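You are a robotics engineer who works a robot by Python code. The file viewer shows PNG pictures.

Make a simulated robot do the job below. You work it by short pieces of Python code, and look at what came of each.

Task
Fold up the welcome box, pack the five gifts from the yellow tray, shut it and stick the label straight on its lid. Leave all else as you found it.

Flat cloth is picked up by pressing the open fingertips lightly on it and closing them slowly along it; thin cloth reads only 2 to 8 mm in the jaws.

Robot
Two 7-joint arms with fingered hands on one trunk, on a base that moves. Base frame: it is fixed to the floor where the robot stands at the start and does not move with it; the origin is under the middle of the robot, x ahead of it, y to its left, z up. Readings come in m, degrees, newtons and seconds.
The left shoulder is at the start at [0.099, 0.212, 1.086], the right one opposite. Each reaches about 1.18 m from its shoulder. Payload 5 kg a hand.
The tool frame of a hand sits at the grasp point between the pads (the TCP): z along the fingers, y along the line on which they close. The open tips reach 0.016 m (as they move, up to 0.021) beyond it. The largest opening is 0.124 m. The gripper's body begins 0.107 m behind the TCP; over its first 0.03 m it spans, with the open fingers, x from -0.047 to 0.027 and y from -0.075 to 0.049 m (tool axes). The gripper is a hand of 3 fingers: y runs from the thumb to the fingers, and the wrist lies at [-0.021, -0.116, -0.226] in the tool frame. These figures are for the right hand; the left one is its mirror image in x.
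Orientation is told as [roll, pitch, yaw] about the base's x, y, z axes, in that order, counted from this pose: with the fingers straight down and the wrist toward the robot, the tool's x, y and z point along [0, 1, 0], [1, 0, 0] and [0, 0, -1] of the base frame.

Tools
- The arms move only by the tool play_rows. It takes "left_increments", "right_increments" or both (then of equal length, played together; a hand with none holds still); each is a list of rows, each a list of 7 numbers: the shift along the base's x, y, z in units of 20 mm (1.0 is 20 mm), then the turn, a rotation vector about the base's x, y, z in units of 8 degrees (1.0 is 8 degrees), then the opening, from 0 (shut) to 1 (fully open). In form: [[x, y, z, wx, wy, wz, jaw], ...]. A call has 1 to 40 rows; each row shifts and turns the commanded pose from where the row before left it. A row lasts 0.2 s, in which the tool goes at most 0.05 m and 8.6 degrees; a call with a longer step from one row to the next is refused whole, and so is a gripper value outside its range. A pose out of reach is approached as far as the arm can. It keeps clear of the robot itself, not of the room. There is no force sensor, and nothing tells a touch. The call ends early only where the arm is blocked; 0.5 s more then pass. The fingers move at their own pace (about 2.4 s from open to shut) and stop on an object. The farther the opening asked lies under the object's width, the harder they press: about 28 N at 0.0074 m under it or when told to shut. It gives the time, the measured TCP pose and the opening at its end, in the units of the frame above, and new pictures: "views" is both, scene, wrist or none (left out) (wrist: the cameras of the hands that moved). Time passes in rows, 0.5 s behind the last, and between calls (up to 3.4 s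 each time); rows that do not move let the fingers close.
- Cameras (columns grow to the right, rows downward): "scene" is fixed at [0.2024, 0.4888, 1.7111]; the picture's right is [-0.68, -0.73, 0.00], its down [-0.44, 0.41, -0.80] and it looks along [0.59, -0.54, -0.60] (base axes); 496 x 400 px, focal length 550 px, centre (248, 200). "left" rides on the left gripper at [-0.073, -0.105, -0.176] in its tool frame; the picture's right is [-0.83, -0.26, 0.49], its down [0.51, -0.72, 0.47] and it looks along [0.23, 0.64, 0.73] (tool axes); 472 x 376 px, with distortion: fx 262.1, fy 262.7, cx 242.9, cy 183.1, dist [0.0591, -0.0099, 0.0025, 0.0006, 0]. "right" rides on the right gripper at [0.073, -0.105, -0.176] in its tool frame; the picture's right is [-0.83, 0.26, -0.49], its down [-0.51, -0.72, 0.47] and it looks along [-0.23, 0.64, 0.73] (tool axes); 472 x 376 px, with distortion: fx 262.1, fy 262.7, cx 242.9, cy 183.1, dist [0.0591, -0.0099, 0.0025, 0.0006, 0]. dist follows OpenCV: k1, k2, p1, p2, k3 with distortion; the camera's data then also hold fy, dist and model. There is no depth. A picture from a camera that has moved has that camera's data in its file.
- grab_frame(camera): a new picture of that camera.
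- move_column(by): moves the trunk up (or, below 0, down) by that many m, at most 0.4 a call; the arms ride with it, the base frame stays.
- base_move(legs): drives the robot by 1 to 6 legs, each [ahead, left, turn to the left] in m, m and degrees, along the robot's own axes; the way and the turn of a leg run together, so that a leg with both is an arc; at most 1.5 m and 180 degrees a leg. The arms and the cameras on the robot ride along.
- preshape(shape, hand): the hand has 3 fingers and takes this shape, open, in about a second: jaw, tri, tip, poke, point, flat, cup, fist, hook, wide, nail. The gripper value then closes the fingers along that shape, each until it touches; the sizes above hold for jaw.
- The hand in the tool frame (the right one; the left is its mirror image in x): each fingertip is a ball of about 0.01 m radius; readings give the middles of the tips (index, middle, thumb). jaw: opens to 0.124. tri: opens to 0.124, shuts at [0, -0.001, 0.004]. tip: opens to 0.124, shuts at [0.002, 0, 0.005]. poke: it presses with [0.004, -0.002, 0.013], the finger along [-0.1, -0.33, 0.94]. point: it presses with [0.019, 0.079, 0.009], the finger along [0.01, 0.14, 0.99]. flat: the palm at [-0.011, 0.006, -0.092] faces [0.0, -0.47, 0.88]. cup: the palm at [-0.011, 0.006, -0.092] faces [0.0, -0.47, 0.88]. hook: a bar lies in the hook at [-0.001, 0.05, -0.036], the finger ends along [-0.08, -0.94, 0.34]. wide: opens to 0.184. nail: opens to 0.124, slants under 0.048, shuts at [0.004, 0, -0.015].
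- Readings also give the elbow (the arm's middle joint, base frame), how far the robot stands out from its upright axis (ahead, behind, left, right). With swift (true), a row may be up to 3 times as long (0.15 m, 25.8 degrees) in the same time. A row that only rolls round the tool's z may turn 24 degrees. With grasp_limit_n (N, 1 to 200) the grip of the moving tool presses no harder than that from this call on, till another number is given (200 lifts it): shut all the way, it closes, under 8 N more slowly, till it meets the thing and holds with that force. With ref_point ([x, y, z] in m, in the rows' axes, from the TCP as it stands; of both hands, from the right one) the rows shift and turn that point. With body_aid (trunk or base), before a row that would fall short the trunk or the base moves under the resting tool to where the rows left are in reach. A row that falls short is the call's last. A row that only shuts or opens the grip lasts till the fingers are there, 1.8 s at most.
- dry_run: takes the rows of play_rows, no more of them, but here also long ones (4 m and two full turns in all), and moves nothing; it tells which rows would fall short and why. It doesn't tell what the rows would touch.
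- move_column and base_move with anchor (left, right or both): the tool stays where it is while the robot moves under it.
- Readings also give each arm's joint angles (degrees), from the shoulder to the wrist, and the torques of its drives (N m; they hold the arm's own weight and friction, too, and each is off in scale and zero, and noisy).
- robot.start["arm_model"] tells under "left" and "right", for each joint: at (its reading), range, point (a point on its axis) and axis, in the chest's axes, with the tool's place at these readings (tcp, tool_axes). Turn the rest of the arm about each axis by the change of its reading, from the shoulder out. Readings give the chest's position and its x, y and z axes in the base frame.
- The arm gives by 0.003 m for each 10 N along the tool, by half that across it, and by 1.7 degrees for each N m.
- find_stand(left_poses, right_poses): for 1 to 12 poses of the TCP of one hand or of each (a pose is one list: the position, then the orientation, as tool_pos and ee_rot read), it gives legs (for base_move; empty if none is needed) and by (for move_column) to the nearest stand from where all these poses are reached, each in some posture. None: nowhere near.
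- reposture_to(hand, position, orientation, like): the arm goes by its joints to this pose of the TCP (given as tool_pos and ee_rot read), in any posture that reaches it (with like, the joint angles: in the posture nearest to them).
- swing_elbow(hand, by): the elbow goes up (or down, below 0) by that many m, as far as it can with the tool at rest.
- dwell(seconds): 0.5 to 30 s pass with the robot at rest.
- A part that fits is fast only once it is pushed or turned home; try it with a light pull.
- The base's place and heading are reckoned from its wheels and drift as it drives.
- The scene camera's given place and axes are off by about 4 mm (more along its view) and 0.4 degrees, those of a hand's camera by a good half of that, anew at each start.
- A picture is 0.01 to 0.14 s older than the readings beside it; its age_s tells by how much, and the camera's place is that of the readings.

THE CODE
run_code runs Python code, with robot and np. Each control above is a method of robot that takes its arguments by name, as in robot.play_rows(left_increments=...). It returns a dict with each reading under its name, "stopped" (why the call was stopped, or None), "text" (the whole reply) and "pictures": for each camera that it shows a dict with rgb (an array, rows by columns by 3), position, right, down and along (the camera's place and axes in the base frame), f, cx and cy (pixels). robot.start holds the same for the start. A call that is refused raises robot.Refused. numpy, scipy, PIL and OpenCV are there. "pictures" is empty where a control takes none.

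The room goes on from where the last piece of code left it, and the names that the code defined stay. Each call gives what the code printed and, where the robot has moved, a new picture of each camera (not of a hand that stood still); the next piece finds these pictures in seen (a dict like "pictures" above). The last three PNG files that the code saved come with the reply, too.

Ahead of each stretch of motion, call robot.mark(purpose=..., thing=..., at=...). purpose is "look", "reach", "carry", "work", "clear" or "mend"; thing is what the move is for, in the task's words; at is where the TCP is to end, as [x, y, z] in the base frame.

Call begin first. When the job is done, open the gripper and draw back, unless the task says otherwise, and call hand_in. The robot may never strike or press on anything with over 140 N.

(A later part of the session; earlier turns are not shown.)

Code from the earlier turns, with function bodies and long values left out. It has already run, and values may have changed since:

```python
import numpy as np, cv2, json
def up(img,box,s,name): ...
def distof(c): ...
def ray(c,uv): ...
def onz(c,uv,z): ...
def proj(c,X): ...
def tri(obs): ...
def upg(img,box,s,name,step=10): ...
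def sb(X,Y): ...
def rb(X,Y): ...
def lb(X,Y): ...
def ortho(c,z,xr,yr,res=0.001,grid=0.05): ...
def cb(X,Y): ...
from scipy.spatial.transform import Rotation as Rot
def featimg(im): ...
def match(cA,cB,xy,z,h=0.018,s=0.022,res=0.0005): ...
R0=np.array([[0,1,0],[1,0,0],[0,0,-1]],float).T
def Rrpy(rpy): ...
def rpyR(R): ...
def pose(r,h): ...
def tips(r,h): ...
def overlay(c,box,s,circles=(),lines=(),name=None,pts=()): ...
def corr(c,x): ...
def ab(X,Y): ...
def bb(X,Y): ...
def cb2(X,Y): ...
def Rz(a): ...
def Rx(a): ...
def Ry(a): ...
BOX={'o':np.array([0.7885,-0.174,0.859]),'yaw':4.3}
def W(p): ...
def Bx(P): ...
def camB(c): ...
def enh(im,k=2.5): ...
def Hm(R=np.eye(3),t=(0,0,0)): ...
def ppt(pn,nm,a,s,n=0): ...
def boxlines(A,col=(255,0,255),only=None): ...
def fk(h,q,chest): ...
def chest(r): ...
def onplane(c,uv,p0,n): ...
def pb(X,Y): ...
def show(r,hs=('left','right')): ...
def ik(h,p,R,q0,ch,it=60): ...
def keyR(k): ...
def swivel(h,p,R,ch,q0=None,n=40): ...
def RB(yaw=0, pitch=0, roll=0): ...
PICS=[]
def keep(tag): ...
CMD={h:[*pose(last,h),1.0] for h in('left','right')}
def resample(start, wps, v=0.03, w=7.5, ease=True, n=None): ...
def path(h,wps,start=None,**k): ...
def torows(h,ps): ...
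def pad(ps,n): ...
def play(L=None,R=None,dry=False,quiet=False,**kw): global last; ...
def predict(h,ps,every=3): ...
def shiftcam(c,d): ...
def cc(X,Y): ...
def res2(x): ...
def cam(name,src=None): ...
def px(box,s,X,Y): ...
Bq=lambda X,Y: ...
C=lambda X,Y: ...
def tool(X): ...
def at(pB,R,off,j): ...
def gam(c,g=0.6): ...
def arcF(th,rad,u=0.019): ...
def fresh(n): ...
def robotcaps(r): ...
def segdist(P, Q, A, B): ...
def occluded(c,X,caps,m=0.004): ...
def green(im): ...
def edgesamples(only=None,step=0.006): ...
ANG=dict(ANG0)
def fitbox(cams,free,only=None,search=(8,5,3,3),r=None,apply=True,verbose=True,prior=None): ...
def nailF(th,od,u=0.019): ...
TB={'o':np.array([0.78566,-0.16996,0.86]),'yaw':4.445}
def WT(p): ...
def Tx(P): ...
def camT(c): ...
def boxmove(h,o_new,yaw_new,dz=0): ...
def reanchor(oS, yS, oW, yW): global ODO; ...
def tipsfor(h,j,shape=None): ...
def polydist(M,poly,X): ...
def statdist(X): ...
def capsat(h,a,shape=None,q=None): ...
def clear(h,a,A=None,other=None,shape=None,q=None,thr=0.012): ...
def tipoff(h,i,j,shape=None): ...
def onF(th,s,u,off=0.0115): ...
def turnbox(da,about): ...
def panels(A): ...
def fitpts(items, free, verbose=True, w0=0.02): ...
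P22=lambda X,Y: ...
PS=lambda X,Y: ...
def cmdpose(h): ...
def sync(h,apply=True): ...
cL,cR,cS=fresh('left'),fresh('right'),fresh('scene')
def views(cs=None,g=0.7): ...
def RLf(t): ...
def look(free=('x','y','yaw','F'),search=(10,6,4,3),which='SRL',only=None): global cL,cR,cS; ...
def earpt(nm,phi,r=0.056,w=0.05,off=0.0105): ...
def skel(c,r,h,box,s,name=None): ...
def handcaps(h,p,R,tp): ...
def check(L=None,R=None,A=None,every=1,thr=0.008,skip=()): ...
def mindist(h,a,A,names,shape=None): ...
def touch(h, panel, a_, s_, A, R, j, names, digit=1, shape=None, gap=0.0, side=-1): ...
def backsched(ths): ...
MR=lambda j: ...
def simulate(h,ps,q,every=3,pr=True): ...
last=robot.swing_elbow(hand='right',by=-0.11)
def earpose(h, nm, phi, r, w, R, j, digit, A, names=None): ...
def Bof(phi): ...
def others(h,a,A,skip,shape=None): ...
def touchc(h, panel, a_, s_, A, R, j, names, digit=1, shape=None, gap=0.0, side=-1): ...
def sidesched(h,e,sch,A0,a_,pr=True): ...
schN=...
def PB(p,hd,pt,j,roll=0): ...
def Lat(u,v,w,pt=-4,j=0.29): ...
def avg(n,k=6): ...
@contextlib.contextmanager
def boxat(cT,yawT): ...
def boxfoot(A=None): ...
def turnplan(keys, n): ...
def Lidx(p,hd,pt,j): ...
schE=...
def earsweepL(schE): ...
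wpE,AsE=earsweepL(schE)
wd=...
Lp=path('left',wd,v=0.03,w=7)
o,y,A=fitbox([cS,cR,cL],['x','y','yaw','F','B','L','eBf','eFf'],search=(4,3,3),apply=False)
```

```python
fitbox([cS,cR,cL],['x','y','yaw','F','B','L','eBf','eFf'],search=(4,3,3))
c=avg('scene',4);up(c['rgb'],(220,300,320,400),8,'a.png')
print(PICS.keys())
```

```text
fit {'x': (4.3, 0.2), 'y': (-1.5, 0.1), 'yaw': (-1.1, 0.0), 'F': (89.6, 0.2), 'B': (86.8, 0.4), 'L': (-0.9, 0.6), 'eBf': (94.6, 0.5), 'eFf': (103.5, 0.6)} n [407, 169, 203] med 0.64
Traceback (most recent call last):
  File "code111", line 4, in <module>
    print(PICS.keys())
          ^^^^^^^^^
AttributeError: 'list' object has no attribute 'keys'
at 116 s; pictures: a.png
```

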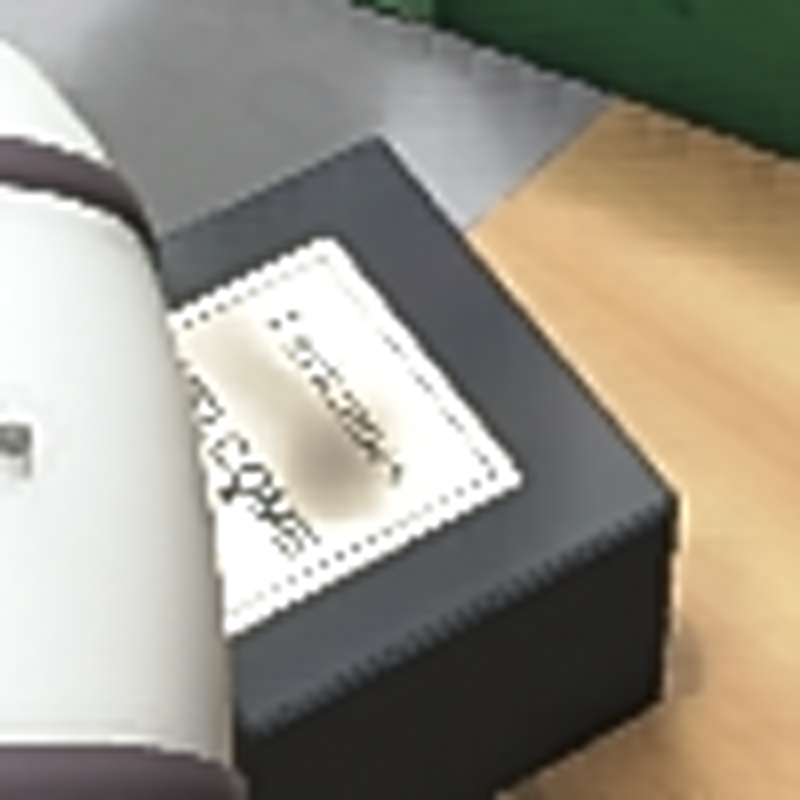

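```python
from scipy.interpolate import PchipInterpolator as PC
pR=CMD['right'][0]+[0,0,0.0065];gB=Bx(pR);Rrel=Rz(-BOX['yaw'])@CMD['right'][1]
g0=Tx(pR);y0=BOX['yaw']-TB['yaw'];print(gB,g0,y0)
keys=np.array([(0,y0,g0[0],g0[1]),(0.14,23,-0.259,-0.095),(0.3,40,-0.243,-0.17),(0.5,65,-0.21,-0.228),(0.7,90,-0.175,-0.25),(0.84,107,-0.155,-0.238),(1,124,-0.1365,-0.17)])
f=PC(keys[:,0],keys[:,1:]);n=20
wts=np.ones(n);wts[[0,-1]]=0.35;wts[[1,-2]]=0.75;ss=np.cumsum(wts)/wts.sum()
BP=[];Rturn=[(pR,CMD['right'][1],0.0)]
for s in ss:
    y,gu,gv=f(s);c=np.array([gu,gv])-(Rz(y)@gB)[:2];BP.append((c,y))
    with boxat(c,y): Rturn.append((W(gB),Rz(BOX['yaw'])@Rrel,0.0))
BP=[(Tx(BOX['o'])[:2],y0)]+BP
with boxat(*BP[-1]):
    Lend=PB([0.345,0.02,0.045],188,64,0.3)
def PT(p,hd,pt,j): return (WT(p),Rz(TB['yaw']+hd)@Ry(-pt)@R0,j)
Lp=path('left',[PT([-0.15,0.2,0.19],-66,36,0.27),PT([-0.29,0.205,0.15],-56,50,0.3),Lend],n=len(Rturn))
qL=np.array(last['left_joint angles']);qR=np.array(last['right_joint angles']);ch=chest(last)
for i,(bp,l,r_) in enumerate(zip(BP,Lp,Rturn)):
    with boxat(*bp):
        qL,e,_=ik('left',l[0],l[1],qL,ch);qR,e2,_=ik('right',r_[0],r_[1],qR,ch)
        d=statdist(boxfoot())
        print(i,round(bp[1]),{k:round(v.min()*1000) for k,v in d.items() if k in('dispenser','tray')},clear('left',l,q=qL,thr=0.04),qL.round(0).tolist(),round(e,3),{k:v for k,v in clear('right',r_,q=qR,thr=0.02).items() if k in('Dn','L','T','table')})
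d=play(L=Lp,R=Rturn,dry=True)
```

```text
[-0.12206824  0.00352521  0.0315    ] [-0.26130083 -0.03810908  0.0315    ] 15.343380277568485
0 15 {'dispenser': 120, 'tray': 37} {} [77.0, 38.0, -39.0, 92.0, 95.0, -59.0, -38.0] 0.0 {'table': ('idx2', 17)}
1 16 {'dispenser': 124, 'tray': 40} {} [74.0, 41.0, -37.0, 97.0, 95.0, -57.0, -36.0] 0.0 {'table': ('idx2', 17)}
2 18 {'dispenser': 132, 'tray': 44} {} [72.0, 43.0, -36.0, 101.0, 95.0, -54.0, -34.0] 0.0 {'table': ('idx2', 17)}
3 21 {'dispenser': 138, 'tray': 45} {} [69.0, 46.0, -34.0, 105.0, 95.0, -51.0, -32.0] 0.0 {'table': ('idx2', 17)}
4 25 {'dispenser': 140, 'tray': 45} {} [66.0, 48.0, -32.0, 109.0, 95.0, -49.0, -31.0] 0.0 {'table': ('idx2', 17)}
5 31 {'dispenser': 135, 'tray': 40} {} [63.0, 51.0, -30.0, 113.0, 95.0, -46.0, -29.0] 0.0 {'table': ('idx2', 17)}
6 38 {'dispenser': 123, 'tray': 35} {} [59.0, 53.0, -29.0, 117.0, 95.0, -42.0, -28.0] 0.0 {'table': ('idx2', 17)}
7 44 {'dispenser': 101, 'tray': 48} {} [54.0, 55.0, -27.0, 120.0, 93.0, -37.0, -27.0] 0.0 {'table': ('idx2', 17)}
8 51 {'dispenser': 73, 'tray': 60} {} [49.0, 57.0, -25.0, 124.0, 91.0, -32.0, -26.0] 0.0 {'table': ('idx2', 17)}
9 58 {'dispenser': 53, 'tray': 66} {} [44.0, 59.0, -24.0, 127.0, 89.0, -27.0, -25.0] 0.0 {'table': ('idx2', 17)}
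10 65 {'dispenser': 39, 'tray': 68} {} [39.0, 61.0, -22.0, 131.0, 87.0, -22.0, -23.0] 0.0 {'table': ('idx2', 20)}
11 72 {'dispenser': 27, 'tray': 68} {} [33.0, 63.0, -20.0, 133.0, 83.0, -17.0, -21.0] 0.0 {}
12 79 {'dispenser': 20, 'tray': 89} {} [27.0, 63.0, -18.0, 136.0, 77.0, -12.0, -18.0] 0.0 {}
13 86 {'dispenser': 28, 'tray': 121} {} [21.0, 63.0, -16.0, 137.0, 75.0, -8.0, -18.0] 0.0 {}
14 92 {'dispenser': 33, 'tray': 158} {} [16.0, 63.0, -16.0, 138.0, 73.0, -3.0, -20.0] 0.0 {}
15 99 {'dispenser': 25, 'tray': 196} {} [12.0, 64.0, -17.0, 139.0, 71.0, 3.0, -22.0] 0.0 {}
16 106 {'dispenser': 16, 'tray': 226} {} [9.0, 65.0, -20.0, 139.0, 69.0, 9.0, -23.0] 0.0 {}
17 112 {'dispenser': 44, 'tray': 249} {} [6.0, 66.0, -22.0, 139.0, 66.0, 15.0, -24.0] 0.0 {'table': ('mid2', 18)}
18 118 {'dispenser': 66, 'tray': 259} {} [4.0, 65.0, -25.0, 138.0, 62.0, 20.0, -24.0] 0.0 {'table': ('idx2', 17)}
19 122 {'dispenser': 75, 'tray': 262} {} [2.0, 65.0, -27.0, 137.0, 59.0, 25.0, -24.0] 0.0 {'table': ('idx2', 17)}
20 124 {'dispenser': 76, 'tray': 260} {} [1.0, 64.0, -28.0, 136.0, 57.0, 27.0, -24.0] 0.0 {'table': ('idx2', 17)}
21 rows: every row is in reach
left fingertips at the last pose, as now bent (base frame): [[0.366, -0.011, 0.925], [0.382, 0.006, 0.925], [0.353, 0.011, 0.88]]
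right fingertips at the last pose, as now bent (base frame): [[0.647, -0.344, 0.887], [0.666, -0.328, 0.888], [0.668, -0.358, 0.89]]
at 116 s; pictures: scene
```

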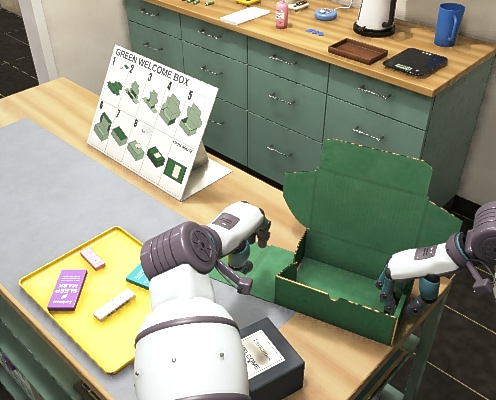

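```python
keys=np.array([(0,y0,g0[0],g0[1]),(0.13,23,-0.259,-0.095),(0.28,40,-0.243,-0.175),(0.47,65,-0.212,-0.238),(0.66,90,-0.182,-0.26),(0.8,108,-0.162,-0.255),(0.9,120,-0.148,-0.225),(1,125,-0.1365,-0.17)])
f=PC(keys[:,0],keys[:,1:]);n=21
wts=np.ones(n);wts[[0,-1]]=0.35;wts[[1,-2]]=0.75;ss=np.cumsum(wts)/wts.sum()
BP=[];Rturn=[(pR,CMD['right'][1],0.0)];mn=[]
for s in ss:
    y,gu,gv=f(s);c=np.array([gu,gv])-(Rz(y)@gB)[:2];BP.append((c,y))
    with boxat(c,y): Rturn.append((W(gB),Rz(BOX['yaw'])@Rrel,0.0))
    o=[]
    for lag in(0,5):
        with boxat(np.array([gu,gv])-(Rz(y-lag)@gB)[:2],y-lag): d=statdist(boxfoot());o.append(round(min(d['dispenser'].min(),d['tray'].min())*1000))
    mn.append(o)
print(mn,max(np.degrees(Rot.from_matrix(b[1]@a[1].T).magnitude()) for a,b in zip(Rturn,Rturn[1:])))
Lp=path('left',[PT([-0.15,0.2,0.19],-66,36,0.27),PT([-0.29,0.205,0.15],-56,50,0.3),Lend],n=len(Rturn))
if np.min(mn)>15:
    robot.mark(purpose='carry',thing='welcome box: turn it so the far side wall overhangs the table edge',at=Rturn[-1][0].tolist())
    play(L=Lp,R=Rturn)
    c,y=BP[-1];BOX['o']=WT([c[0],c[1],0]);BOX['yaw']=y+TB['yaw']-2
    look(free=None)
```

```text
[[39, 72], [43, 76], [45, 77], [45, 75], [42, 70], [39, 61], [53, 54], [67, 63], [61, 76], [47, 66], [35, 51], [30, 39], [41, 35], [41, 42], [37, 39], [36, 33], [66, 34], [93, 60], [97, 66], [88, 62], [82, 55]] 7.014312473180367
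t 121.6 stopped None
left W [0.3597 0.0058 0.9028] B [-0.2013  0.2807  0.0428] rpy [0.4, -63.9, -44.0] w 0.037 jaw q [1.7, 64.6, -29.0, 135.9, 56.7, 27.6, -24.1] elb [-0.0674, 0.5289, 1.0337]
   tipsB [[-0.2007, 0.2621, 0.0659], [-0.1795, 0.2728, 0.0657], [-0.2058, 0.2899, 0.0153]] tau [5.1, 18.47, 6.71, 13.87, -0.11, 1.82, 0.27]
right W [ 0.6654 -0.3501  0.8911] B [-0.0341 -0.1577  0.0311] rpy [0.2, 0.0, 130.7] w 0.0121 jaw q [84.7, 37.4, -51.7, 74.0, 98.5, -106.2, -96.3] elb [0.3499, -0.5857, 1.0607]
   tipsB [[-0.0476, -0.1474, 0.0273], [-0.0241, -0.1388, 0.0286], [-0.0308, -0.1671, 0.03]] tau [38.49, 8.66, 11.8, 5.36, 0.93, 0.25, 0.18]
   err mm [ 0.3  0.3 -2.2] deg [ 0.2 -0.  -0.1] tool tips [[-0.0077, 0.0282, 0.0051], [0.016, 0.0279, 0.0051], [0.0, -0.0292, 0.0029]]
   err mm [ 2.7 -0.1 -0.4] deg [-0.1  0.2  0.1] tool tips [[0.0089, 0.0144, 0.0038], [-0.0161, 0.014, 0.0024], [0.0002, -0.01, 0.0011]]
T [-0.2036 -0.068   0.    ] 127.4 L [[0.327, 0.029, 0.066], [0.33, 0.005, 0.066], [0.355, 0.025, 0.015]] R [[-0.11, 0.007, 0.027], [-0.109, -0.018, 0.029], [-0.134, -0.003, 0.03]]
at 122 s; pictures: scene, right, left, a.png, b.png, c.png
```

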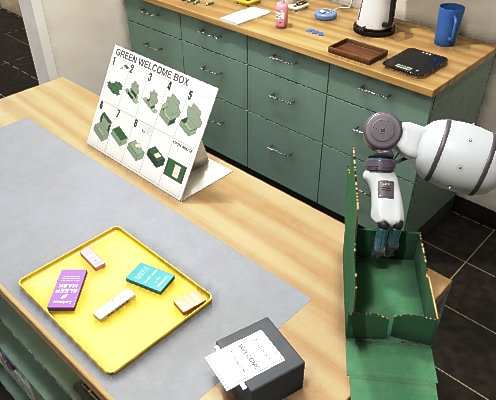

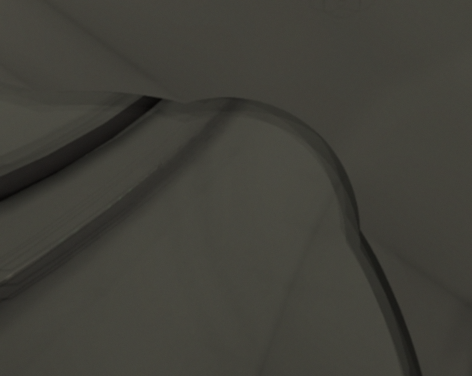

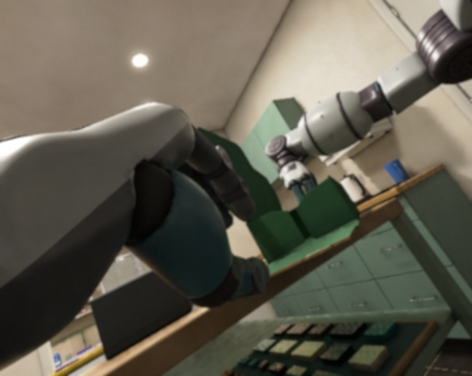

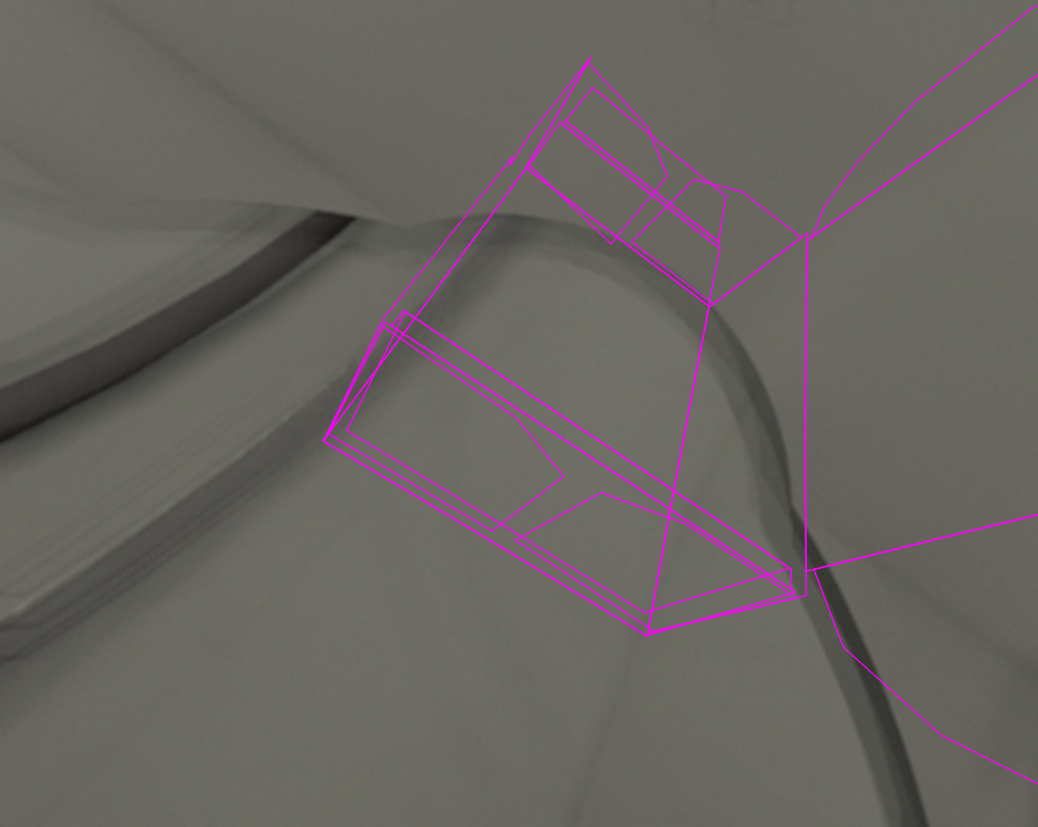

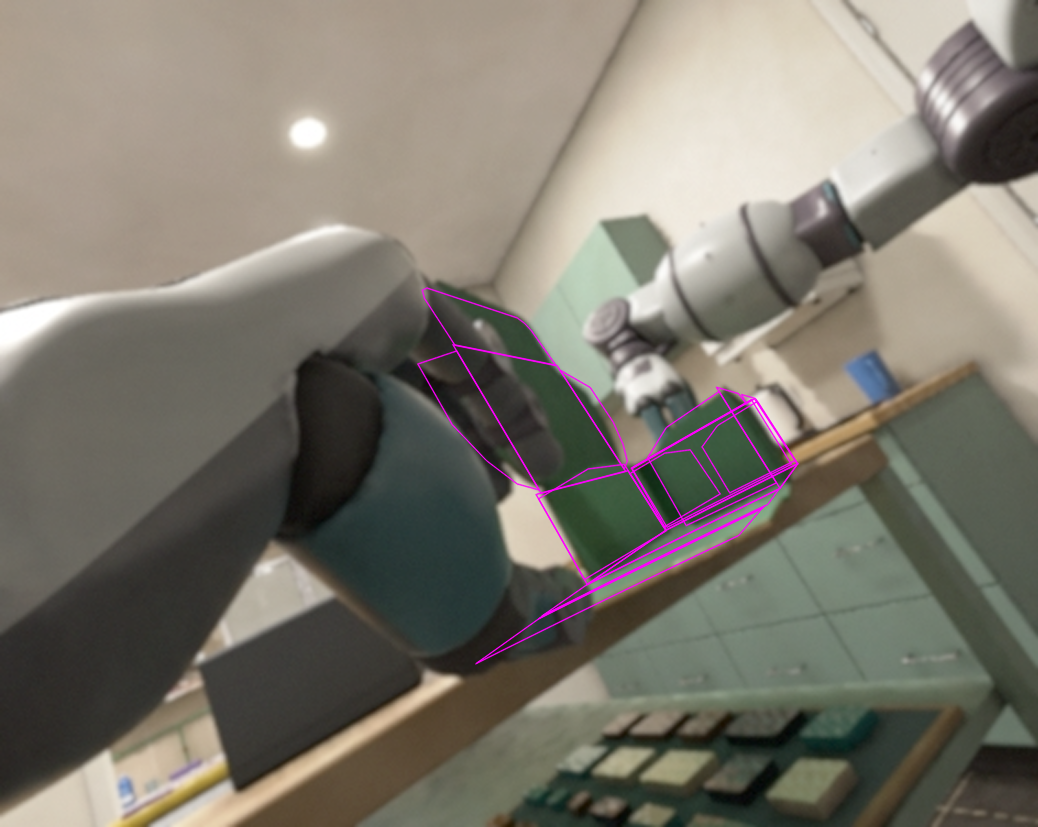

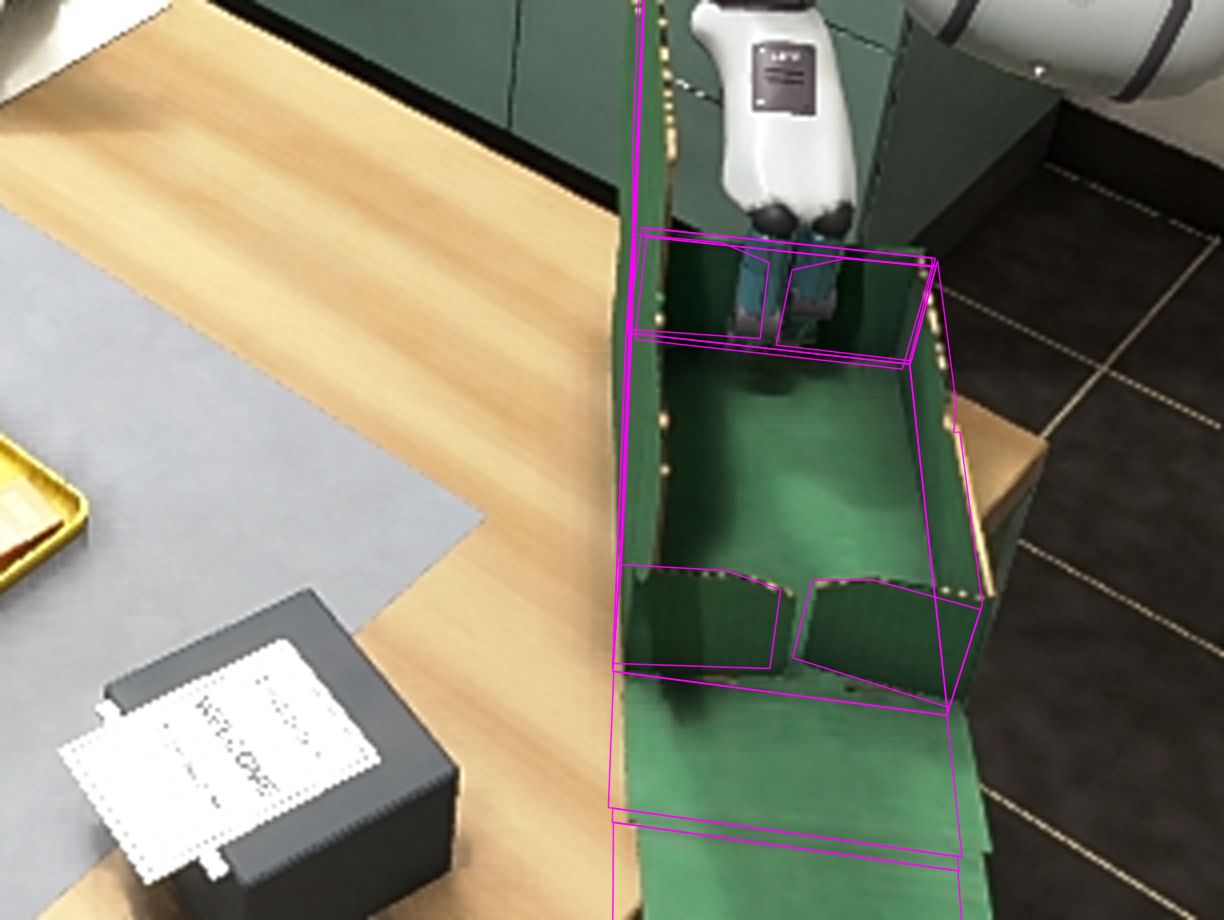

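```python
BOX['o']=W([0,0.002,0]);BOX['yaw']+=3;ANG.update(B=90,L=0)
fitbox([cS,cL],['x','y','yaw','F','B','L','T'],search=(8,6,4,3,3))
fitbox([cS,cL],['x','y','yaw','F','B','L','T','eBf','eFf','Df'],search=(3,3))
print(Tx(BOX['o']),BOX['yaw']);show(last)
overlay(gam(cL,.7),(150,100,400,330),4.4,lines=boxlines(ANG),name='b.png');overlay(cS,(310,130,470,400),4,lines=boxlines(ANG),name='c.png');up(avg('scene',4)['rgb'],(310,130,470,400),4,'a.png')
```

```text
fit {'x': (2.5, 0.3), 'y': (1.6, 0.3), 'yaw': (0.7, 0.1), 'F': (92.6, 0.3), 'B': (85.2, 0.4), 'L': (4.5, 0.6), 'T': (-5.4, 0.7)} n [563, 325] med 0.89
fit {'x': (0.7, 0.3), 'y': (-0.8, 0.4), 'yaw': (0.1, 0.1), 'F': (92.5, 0.3), 'B': (85.6, 0.4), 'L': (3.3, 0.7), 'T': (-3.4, 0.6), 'eBf': (89.8, 1.2), 'eFf': (100.3, 1.1), 'Df': (-0.8, 0.6)} n [556, 333] med 0.78
[-0.20206343 -0.06845116  0.        ] 131.25491085169136
t 121.6 stopped None
left W [0.3597 0.0058 0.9028] B [0.3468 0.0015 0.0428] rpy [0.4, -63.9, -44.0] w 0.037 jaw q [1.7, 64.6, -29.0, 135.9, 56.7, 27.6, -24.1] elb [-0.0674, 0.5289, 1.0337]
   tipsB [[0.3291, 0.0078, 0.0659], [0.3314, -0.0158, 0.0657], [0.357, 0.0024, 0.0153]] tau [5.1, 18.47, 6.71, 13.87, -0.11, 1.82, 0.27]
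right W [ 0.6654 -0.3501  0.8911] B [-0.1224  0.0064  0.0311] rpy [0.2, 0.0, 130.7] w 0.0121 jaw q [84.7, 37.4, -51.7, 74.0, 98.5, -106.2, -96.3] elb [0.3499, -0.5857, 1.0607]
   tipsB [[-0.1079, 0.0152, 0.0273], [-0.1085, -0.0098, 0.0286], [-0.1324, 0.0067, 0.03]] tau [38.49, 8.66, 11.8, 5.36, 0.93, 0.25, 0.18]
at 122 s; pictures: b.png, c.png, a.png
```

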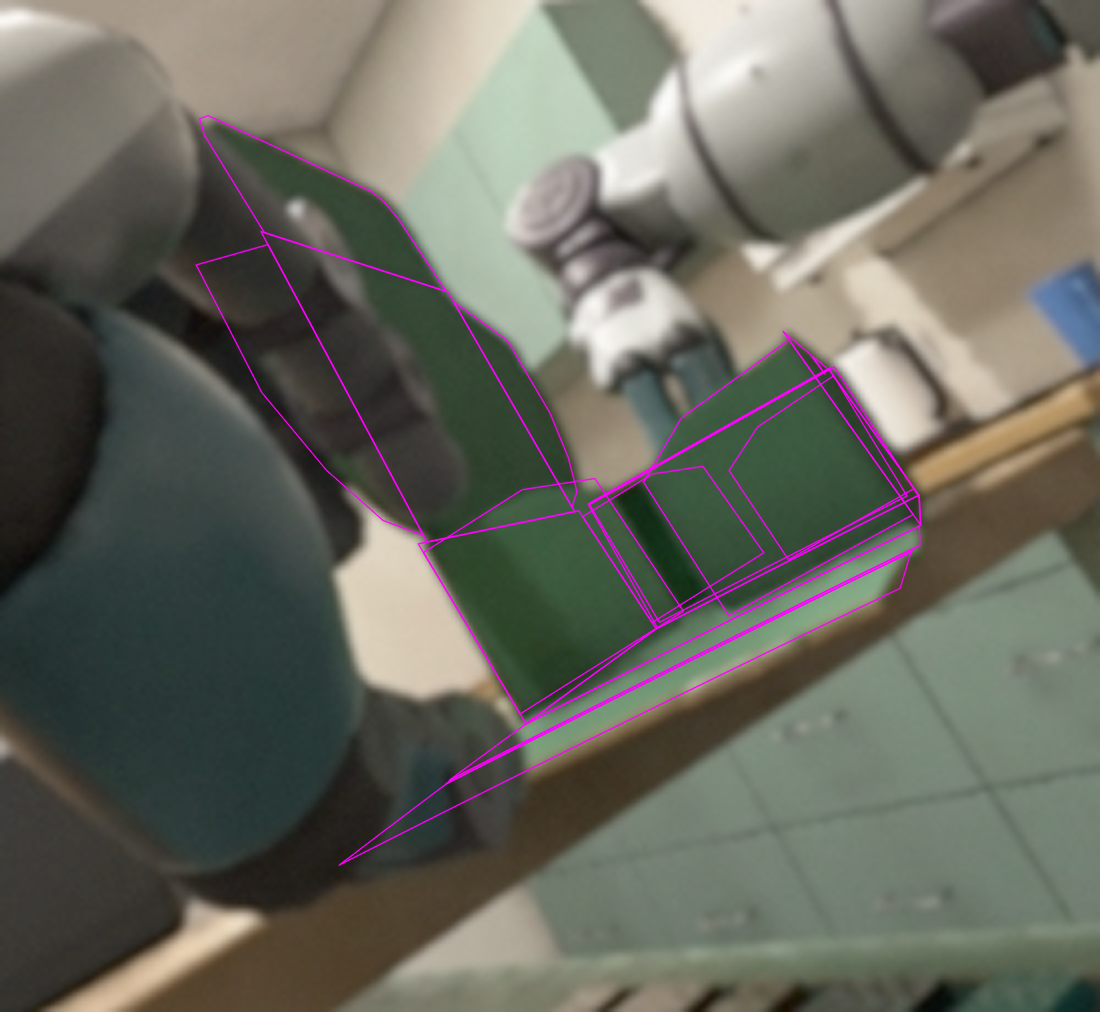

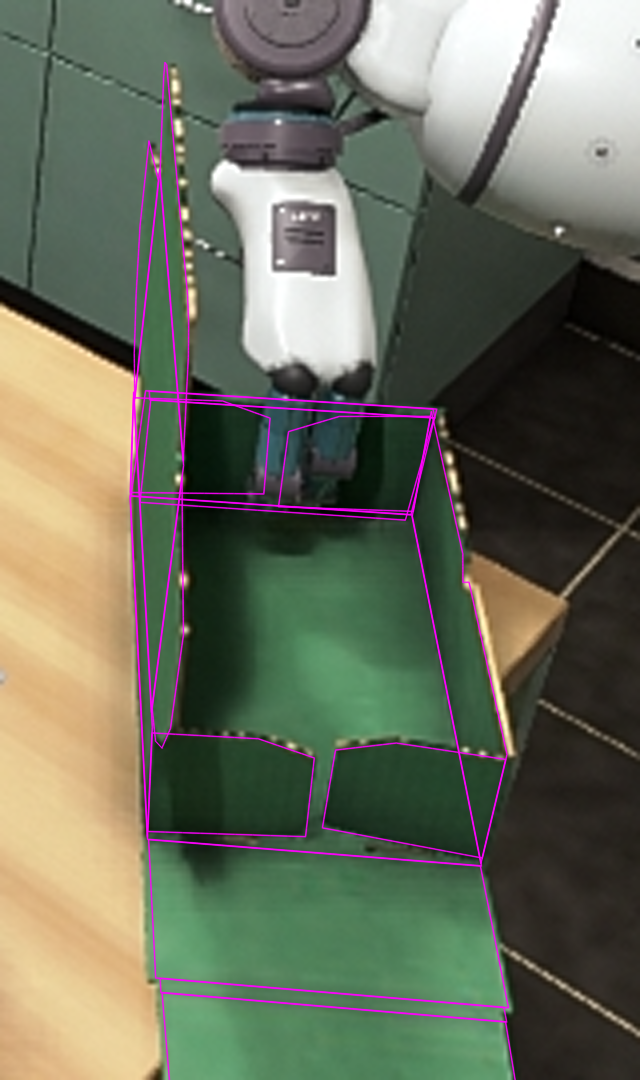

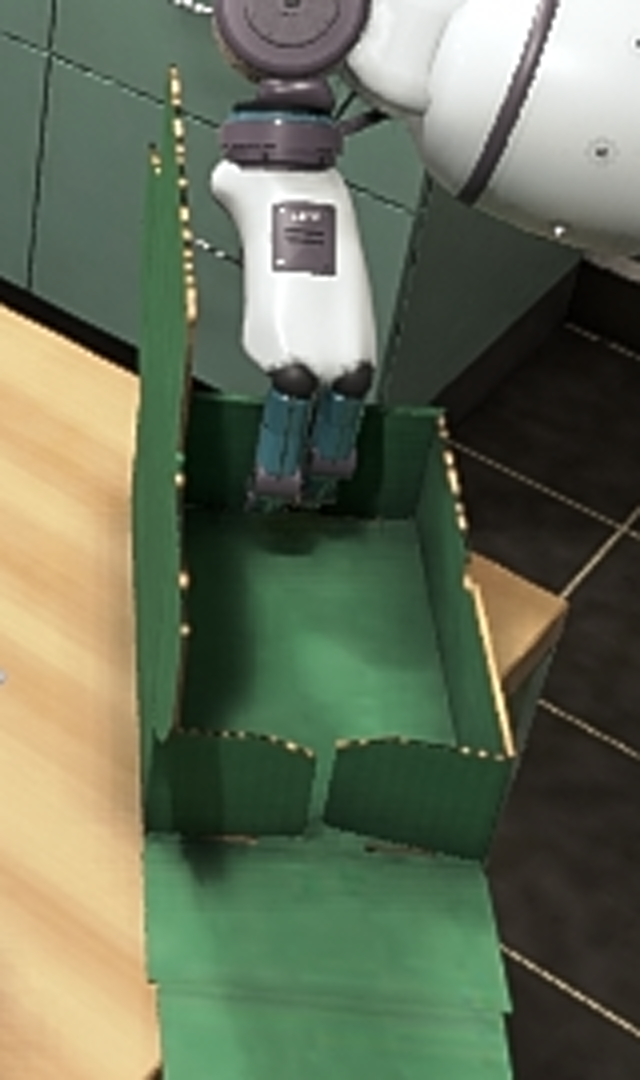

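```python
ANG.update(F=91,B=86,L=1,T=0,eBf=93,eFf=102,Df=0)
Aend=dict(B=86,eBf=93,L=1)
schF=[(S,RI,s,180+hd*0.9,pt,j) for S,RI,s,hd,pt,j in schN[:8]]+[(89,65,.054,182,40,.59),(89,90,.052,181,28,.6),(89,115,.053,180,17,.56),(89.5,140,.055,180,8,.43),(90,160,.056,180,3,.28),(90,180,.056,180,0,.08)]
wpF,AsF=sidesched('left','f',schF,Aend,-0.012)
underF=[PB([0.342,0.0,-0.012],188,70,.3),PB([0.318,0.0,-0.068],187,72,.33),PB([0.275,0.002,-0.092],187,72,.35)]
preF=(wpF[0][0]+[0,0,-0.007],wpF[0][1],wpF[0][2])
def Rat(u,v,w,pt=-4,j=0.29,hd=-90): return at([u,v,w],RB(hd,pt),tipoff('right',1,j),j)
a=CMD['right'];opn=(a[0].copy(),a[1],0.27)
Rw=[(a[0]+[0,0,0.03],a[1],0.29),PB([-0.113,0.008,0.102],-6,0,0.29),PB([-0.075,0.04,0.118],-48,-2,0.29),Rat(-0.04,0.04,0.103),Rat(-0.04,0.039,0.03),Rat(-0.04,0.039,0.0055)]
Rp=[opn]+path('right',Rw,start=opn,v=0.028,w=8)
Lp=path('left',underF+[preF],v=0.03,w=7,n=12);Lp=[tuple(CMD['left'])]*(len(Rp)-12)+Lp
check(L=Lp,R=Rp,A=Aend,thr=0.012)
check(L=wpF,R=[Rp[-1]],A=AsF,thr=0.012,skip=('base','F'))
predict('left',Lp+path('left',wpF,start=Lp[-1],v=0.024,w=6.5),every=3)
```

```text
0 0 TCP [ 0.243  0.029 -0.081] 0 mid0 [-0.017  0.059] mid [ 0.231  0.012 -0.053] thb [ 0.25   0.029 -0.113]
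15 6 TCP [ 0.241  0.029 -0.037] 0 mid0 [-0.017  0.06 ] mid [ 0.229  0.012 -0.008] thb [ 0.248  0.029 -0.07 ]
30 10 TCP [0.254 0.029 0.023] 0 mid1 [-0.013  0.059] mid [0.24  0.012 0.053] thb [ 0.263  0.03  -0.011]
45 14 TCP [0.229 0.029 0.053] 0 mid1 [-0.013  0.056] mid [0.213 0.012 0.085] thb [0.239 0.03  0.018]
60 18 TCP [0.205 0.029 0.094] 0 idx2 [-0.035  0.054] mid [0.187 0.012 0.127] thb [0.218 0.031 0.057]
75 22 TCP [0.169 0.03  0.106] 0 idx2 [-0.035  0.055] mid [0.149 0.012 0.14 ] thb [0.185 0.032 0.068]
90 26 TCP [0.132 0.029 0.108] 0 idx2 [-0.036  0.055] mid [0.107 0.012 0.141] thb [0.152 0.031 0.07 ]
91 45 TCP [0.116 0.029 0.102] 0 idx2 [-0.036  0.055] mid [0.086 0.012 0.132] thb [0.143 0.031 0.065]
89 65 TCP [0.113 0.028 0.093] 0 idx2 [-0.036  0.054] mid [0.075 0.012 0.119] thb [0.147 0.03  0.061]
89 90 TCP [0.109 0.028 0.079] 0 idx2 [-0.036  0.052] mid [0.066 0.012 0.096] thb [0.149 0.029 0.054]
89 115 TCP [0.107 0.027 0.063] 0 idx2 [-0.036  0.052] mid [0.064 0.012 0.071] thb [0.149 0.027 0.047]
89.5 140 TCP [0.107 0.027 0.046] 0 idx2 [-0.035  0.055] mid [0.071 0.012 0.046] thb [0.143 0.027 0.038]
90 160 TCP [0.112 0.027 0.034] 0 idx2 [-0.036  0.056] mid [0.085 0.012 0.031] thb [0.139 0.027 0.029]
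90 180 TCP [0.118 0.028 0.028] 0 idx2 [-0.036  0.056] mid [0.103 0.012 0.023] thb [0.134 0.028 0.024]
0  R {In: (idx2, 9)}
2  R {In: (mid2, 12)}
15  R {F: (thb2, 6)}
16  L {If: (mid0, 10)} R {F: (thb2, 6)}
17  L {If: (mid0, 8)} R {table: (idx2, 9), base: (idx2, 7), F: (thb2, 5)}
18  L {If: (mid0, 7)} R {table: (idx2, -4), base: (idx2, -6), F: (thb2, 5)}
rows 19 worst -6 ('left', [17.0, 43.0, -47.0, 113.0, 37.0, 36.0, -17.0], [-0.03, 0.41, 0.88]) ('right', [65.0, 59.0, -48.0, 120.0, 62.0, -66.0, 10.0], [0.19, -0.71, 1.06])
0  L {If: (mid0, 0)} R {table: (idx2, -4)}
2  L {If: (mid1, 0)} R {table: (idx2, -4)}
4  L {If: (idx2, 0)} R {table: (idx2, -4)}
7  L {Sf: (thb2, 11), If: (idx2, 0)} R {table: (idx2, -4)}
8  L {If: (idx2, 0)} R {table: (idx2, -4)}
11  L {Sf: (thb2, 10), If: (idx2, 0)} R {table: (idx2, -4)}
12  L {eFf: (mid2, 10), Sf: (thb2, 6), If: (idx2, 0)} R {table: (idx2, -4)}
13  L {eFf: (mid2, -8), eBf: (mid2, 12), Sf: (thb2, 1), If: (idx2, 0)} R {table: (idx2, -4)}
rows 14 worst -8 ('left', [44.0, 2.0, -28.0, 125.0, 21.0, -102.0, -8.0], [0.17, 0.1, 0.8]) ('right', [63.0, 58.0, -45.0, 120.0, 61.0, -67.0, 9.0], [0.19, -0.71, 1.05])
   0 [  1.  64. -29. 136.  57.  28. -25.] e 0.0 elbow [-0.07  0.53  1.04] wrist [0.19 0.2  0.9 ]
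   3 [  1.  64. -29. 136.  57.  28. -25.] e 0.0 elbow [-0.07  0.53  1.04] wrist [0.19 0.2  0.9 ]
   6 [  1.  64. -29. 136.  57.  28. -25.] e 0.0 elbow [-0.07  0.53  1.04] wrist [0.19 0.2  0.9 ]
   9 [  5.  59. -36. 128.  48.  36. -20.] e 0.0 elbow [-0.07  0.51  1.  ] wrist [0.19 0.19 0.83]
   12 [ 11.  54. -42. 119.  41.  41. -15.] e 0.0 elbow [-0.06  0.48  0.96] wrist [0.2  0.17 0.77]
   15 [ 16.  48. -46. 112.  38.  40. -13.] e 0.0 elbow [-0.03  0.44  0.91] wrist [0.23 0.14 0.73]
   18 [ 17.  43. -47. 113.  37.  36. -17.] e 0.0 elbow [-0.03  0.41  0.88] wrist [0.23 0.09 0.73]
   21 [ 15.  44. -42. 121.  41.  29. -20.] e 0.0 elbow [-0.05  0.42  0.89] wrist [0.23 0.09 0.79]
   24 [ 11.  43. -34. 131.  48.  17. -25.] e 0.0 elbow [-0.07  0.42  0.89] wrist [0.23 0.09 0.87]
   27 [ 10.  29. -24. 137.  51.  -5. -31.] e 0.0 elbow [-0.09  0.33  0.84] wrist [0.26 0.07 0.94]
   30 [ 16.  13. -20. 136.  43. -29. -28.] e 0.0 elbow [-0.05  0.2   0.78] wrist [0.3  0.02 0.98]
   33 [ 25.   6. -20. 135.  33. -56. -19.] e 0.0 elbow [0.03 0.15 0.77] wrist [ 0.35 -0.    1.04]
   36 [ 35.   5. -23. 133.  27. -80. -11.] e 0.0 elbow [0.11 0.13 0.79] wrist [ 0.38 -0.03  1.09]
   39 [ 43.   3. -28. 127.  23. -96.  -7.] e 0.0 elbow [0.17 0.12 0.8 ] wrist [ 0.42 -0.07  1.11]
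   42 [  44.    3.  -29.  125.   23. -101.   -6.] e 0.0 elbow [0.18 0.12 0.81] wrist [ 0.43 -0.08  1.11]
at 122 s; pictures: none, as the robot has not moved
```

```python
wpF,AsF=sidesched('left','f',schF,Aend,0.008,pr=False)
preF=(wpF[0][0]+[0,0,-0.007],wpF[0][1],wpF[0][2]);print(Bx(preF[0]))
underF=[PB([0.342,0.002,-0.012],188,70,.3),PB([0.318,0.005,-0.068],187,72,.33),PB([0.275,0.008,-0.092],187,72,.35)]
Lp=path('left',underF+[preF],v=0.03,w=7,n=12);Lp=[tuple(CMD['left'])]*(len(Rp)-12)+Lp
w_=check(L=Lp,R=Rp,A=Aend,thr=0.006,skip=('base','table'))
if w_>3:
    robot.mark(purpose='reach',thing='welcome box: far side wall',at=Lp[-1][0].tolist())
    play(L=Lp,R=Rp)
    look(free=('x','y','yaw','F','B','L'),search=(5,4,3),which='SR')
```

```text
[ 0.24328159  0.00856982 -0.08834912]
16  R {F: (thb2, 6)}
17  R {F: (thb2, 5)}
rows 19 worst 5 ('left', [19.0, 44.0, -47.0, 112.0, 38.0, 37.0, -15.0], [-0.02, 0.42, 0.89]) ('right', [65.0, 59.0, -48.0, 120.0, 62.0, -66.0, 10.0], [0.19, -0.71, 1.06])
t 127.0 stopped None
left W [ 0.4232 -0.077   0.77  ] B [ 0.2426  0.0084 -0.09  ] rpy [-0.2, -71.9, -41.8] w 0.043 jaw q [18.9, 43.4, -46.4, 111.1, 36.8, 36.3, -13.6] elb [-0.0216, 0.4159, 0.8862]
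   tipsB [[0.2278, 0.0145, -0.0626], [0.2306, -0.0088, -0.0615], [0.2498, 0.0084, -0.1211]] tau [9.25, 11.68, 6.76, 14.27, -0.5, 1.73, 0.46]
right W [ 0.5587 -0.3122  0.8787] B [-0.0235  0.0616  0.0187] rpy [0.3, 2.4, 41.1] w 0.0368 jaw q [70.4, 61.1, -54.1, 119.9, 63.3, -61.1, 11.5] elb [0.1914, -0.7225, 1.0819]
   tipsB [[-0.0144, 0.0365, 0.0135], [-0.0398, 0.0347, 0.0135], [-0.0232, 0.0906, 0.0151]] tau [12.54, 20.07, 2.53, -0.41, -0.21, -2.74, -0.28]
   err mm [ 0.6 -0.4 -1.7] deg [ 0.   0.1 -0.4] tool tips [[-0.0078, 0.0304, 0.0048], [0.0156, 0.0314, 0.0044], [0.0009, -0.0318, 0.0029]]
   err mm [2.3 3.8 6.7] deg [ 1.3 -1.  -0.2] tool tips [[0.0092, 0.0253, 0.0042], [-0.0162, 0.0272, 0.004], [0.0002, -0.0288, 0.0048]]
fit {'x': (-0.6, 0.2), 'y': (0.2, 0.1), 'yaw': (-0.8, 0.1), 'F': (90.7, 0.1), 'B': (85.2, 0.3), 'L': (3.3, 0.5)} n [522, 143] med 0.78
T [-0.2027 -0.0682  0.    ] 130.4 L [[0.227, 0.018, -0.063], [0.23, -0.006, -0.062], [0.249, 0.012, -0.121]] R [[-0.015, 0.036, 0.013], [-0.041, 0.034, 0.013], [-0.025, 0.09, 0.015]]
at 127 s; pictures: scene, right, left, a.png, b.png, c.png
```

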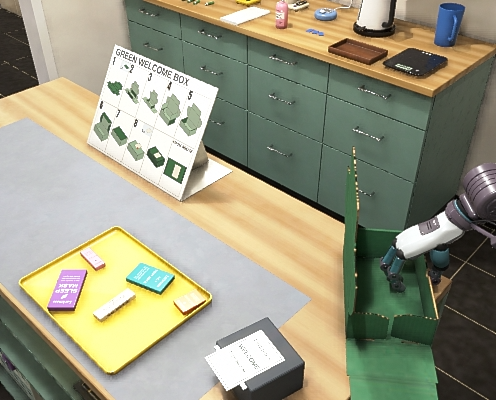

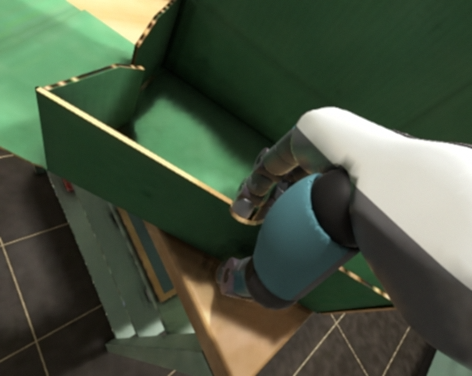

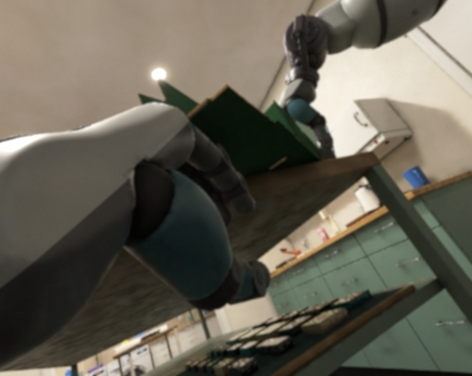

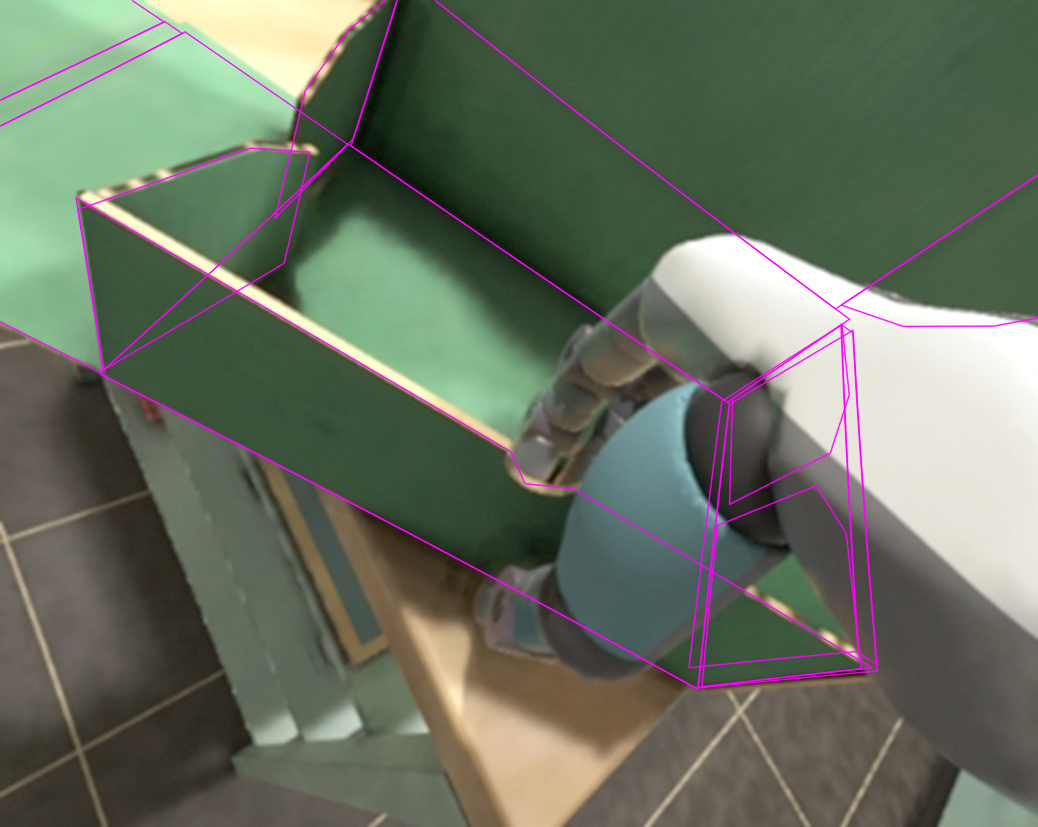

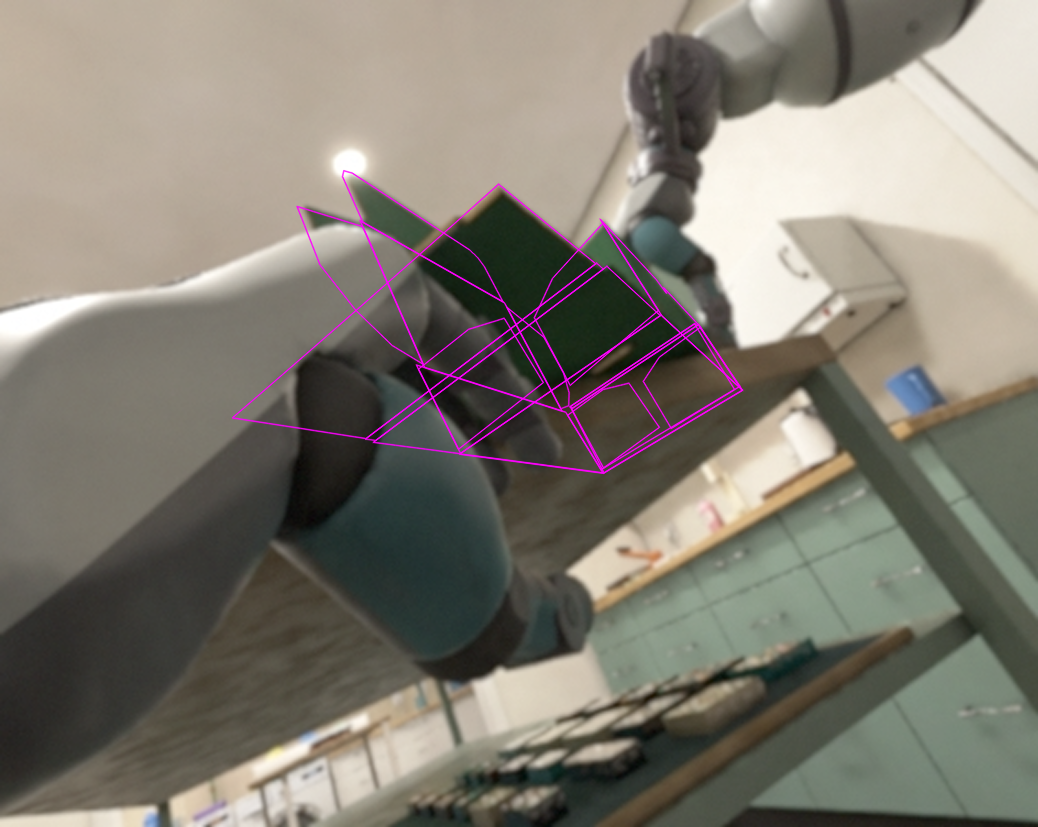

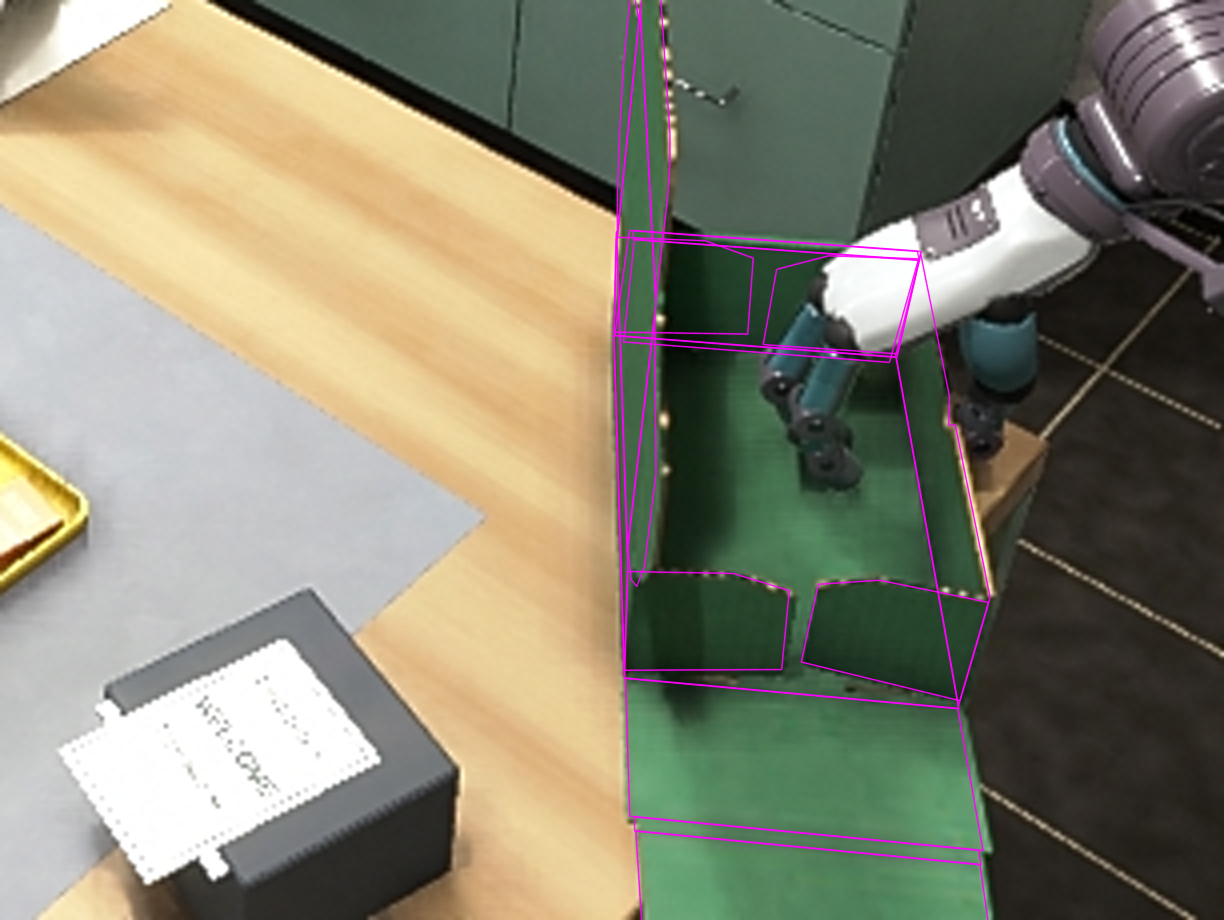

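```python
Aend=dict(B=85.5,eBf=93,L=2.5)
wpF,AsF=sidesched('left','f',schF,Aend,0.008,pr=False)
Lp=path('left',wpF[:9],v=0.026,w=7);print(len(Lp))
robot.mark(purpose='work',thing='welcome box: far side wall',at=wpF[-1][0].tolist())
play(L=Lp)
ANG.update(AsF[8])
look(free=('x','y','yaw','F','B','L','Sf','If'),search=(8,6,4,3))
```

```text
15
t 130.5 stopped None
left W [ 0.5084 -0.1712  0.9533] B [0.115  0.0078 0.0933] rpy [0.0, -40.0, -47.8] w 0.0733 jaw q [30.4, 13.0, -21.4, 133.5, 35.4, -55.9, -13.1] elb [0.067, 0.1981, 0.7861]
   tipsB [[0.0759, 0.0158, 0.1193], [0.0768, -0.0096, 0.1212], [0.148, 0.009, 0.0597]] tau [16.5, -3.0, 1.05, 12.06, 0.41, 1.33, 0.34]
   err mm [-1.1  2.   0. ] deg [ 0.  -0.  -0.2] tool tips [[-0.0092, 0.0464, 0.005], [0.0162, 0.0476, 0.0035], [-0.0001, -0.0469, 0.0045]]
fit {'x': (-0.6, 0.1), 'y': (2.4, 0.1), 'yaw': (0.2, 0.1), 'F': (90.6, 0.1), 'B': (86.5, 0.3), 'L': (1.7, 0.4), 'Sf': (90.3, 0.2), 'If': (29.5, 0.4)} n [444, 208, 137] med 0.9
T [-0.2031 -0.0657  0.    ] 130.6 L [[0.074, 0.017, 0.119], [0.074, -0.009, 0.121], [0.146, 0.01, 0.06]] R [[-0.019, 0.036, 0.014], [-0.044, 0.036, 0.014], [-0.028, 0.092, 0.017]]
at 131 s; pictures: scene, left, a.png, b.png, c.png
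```

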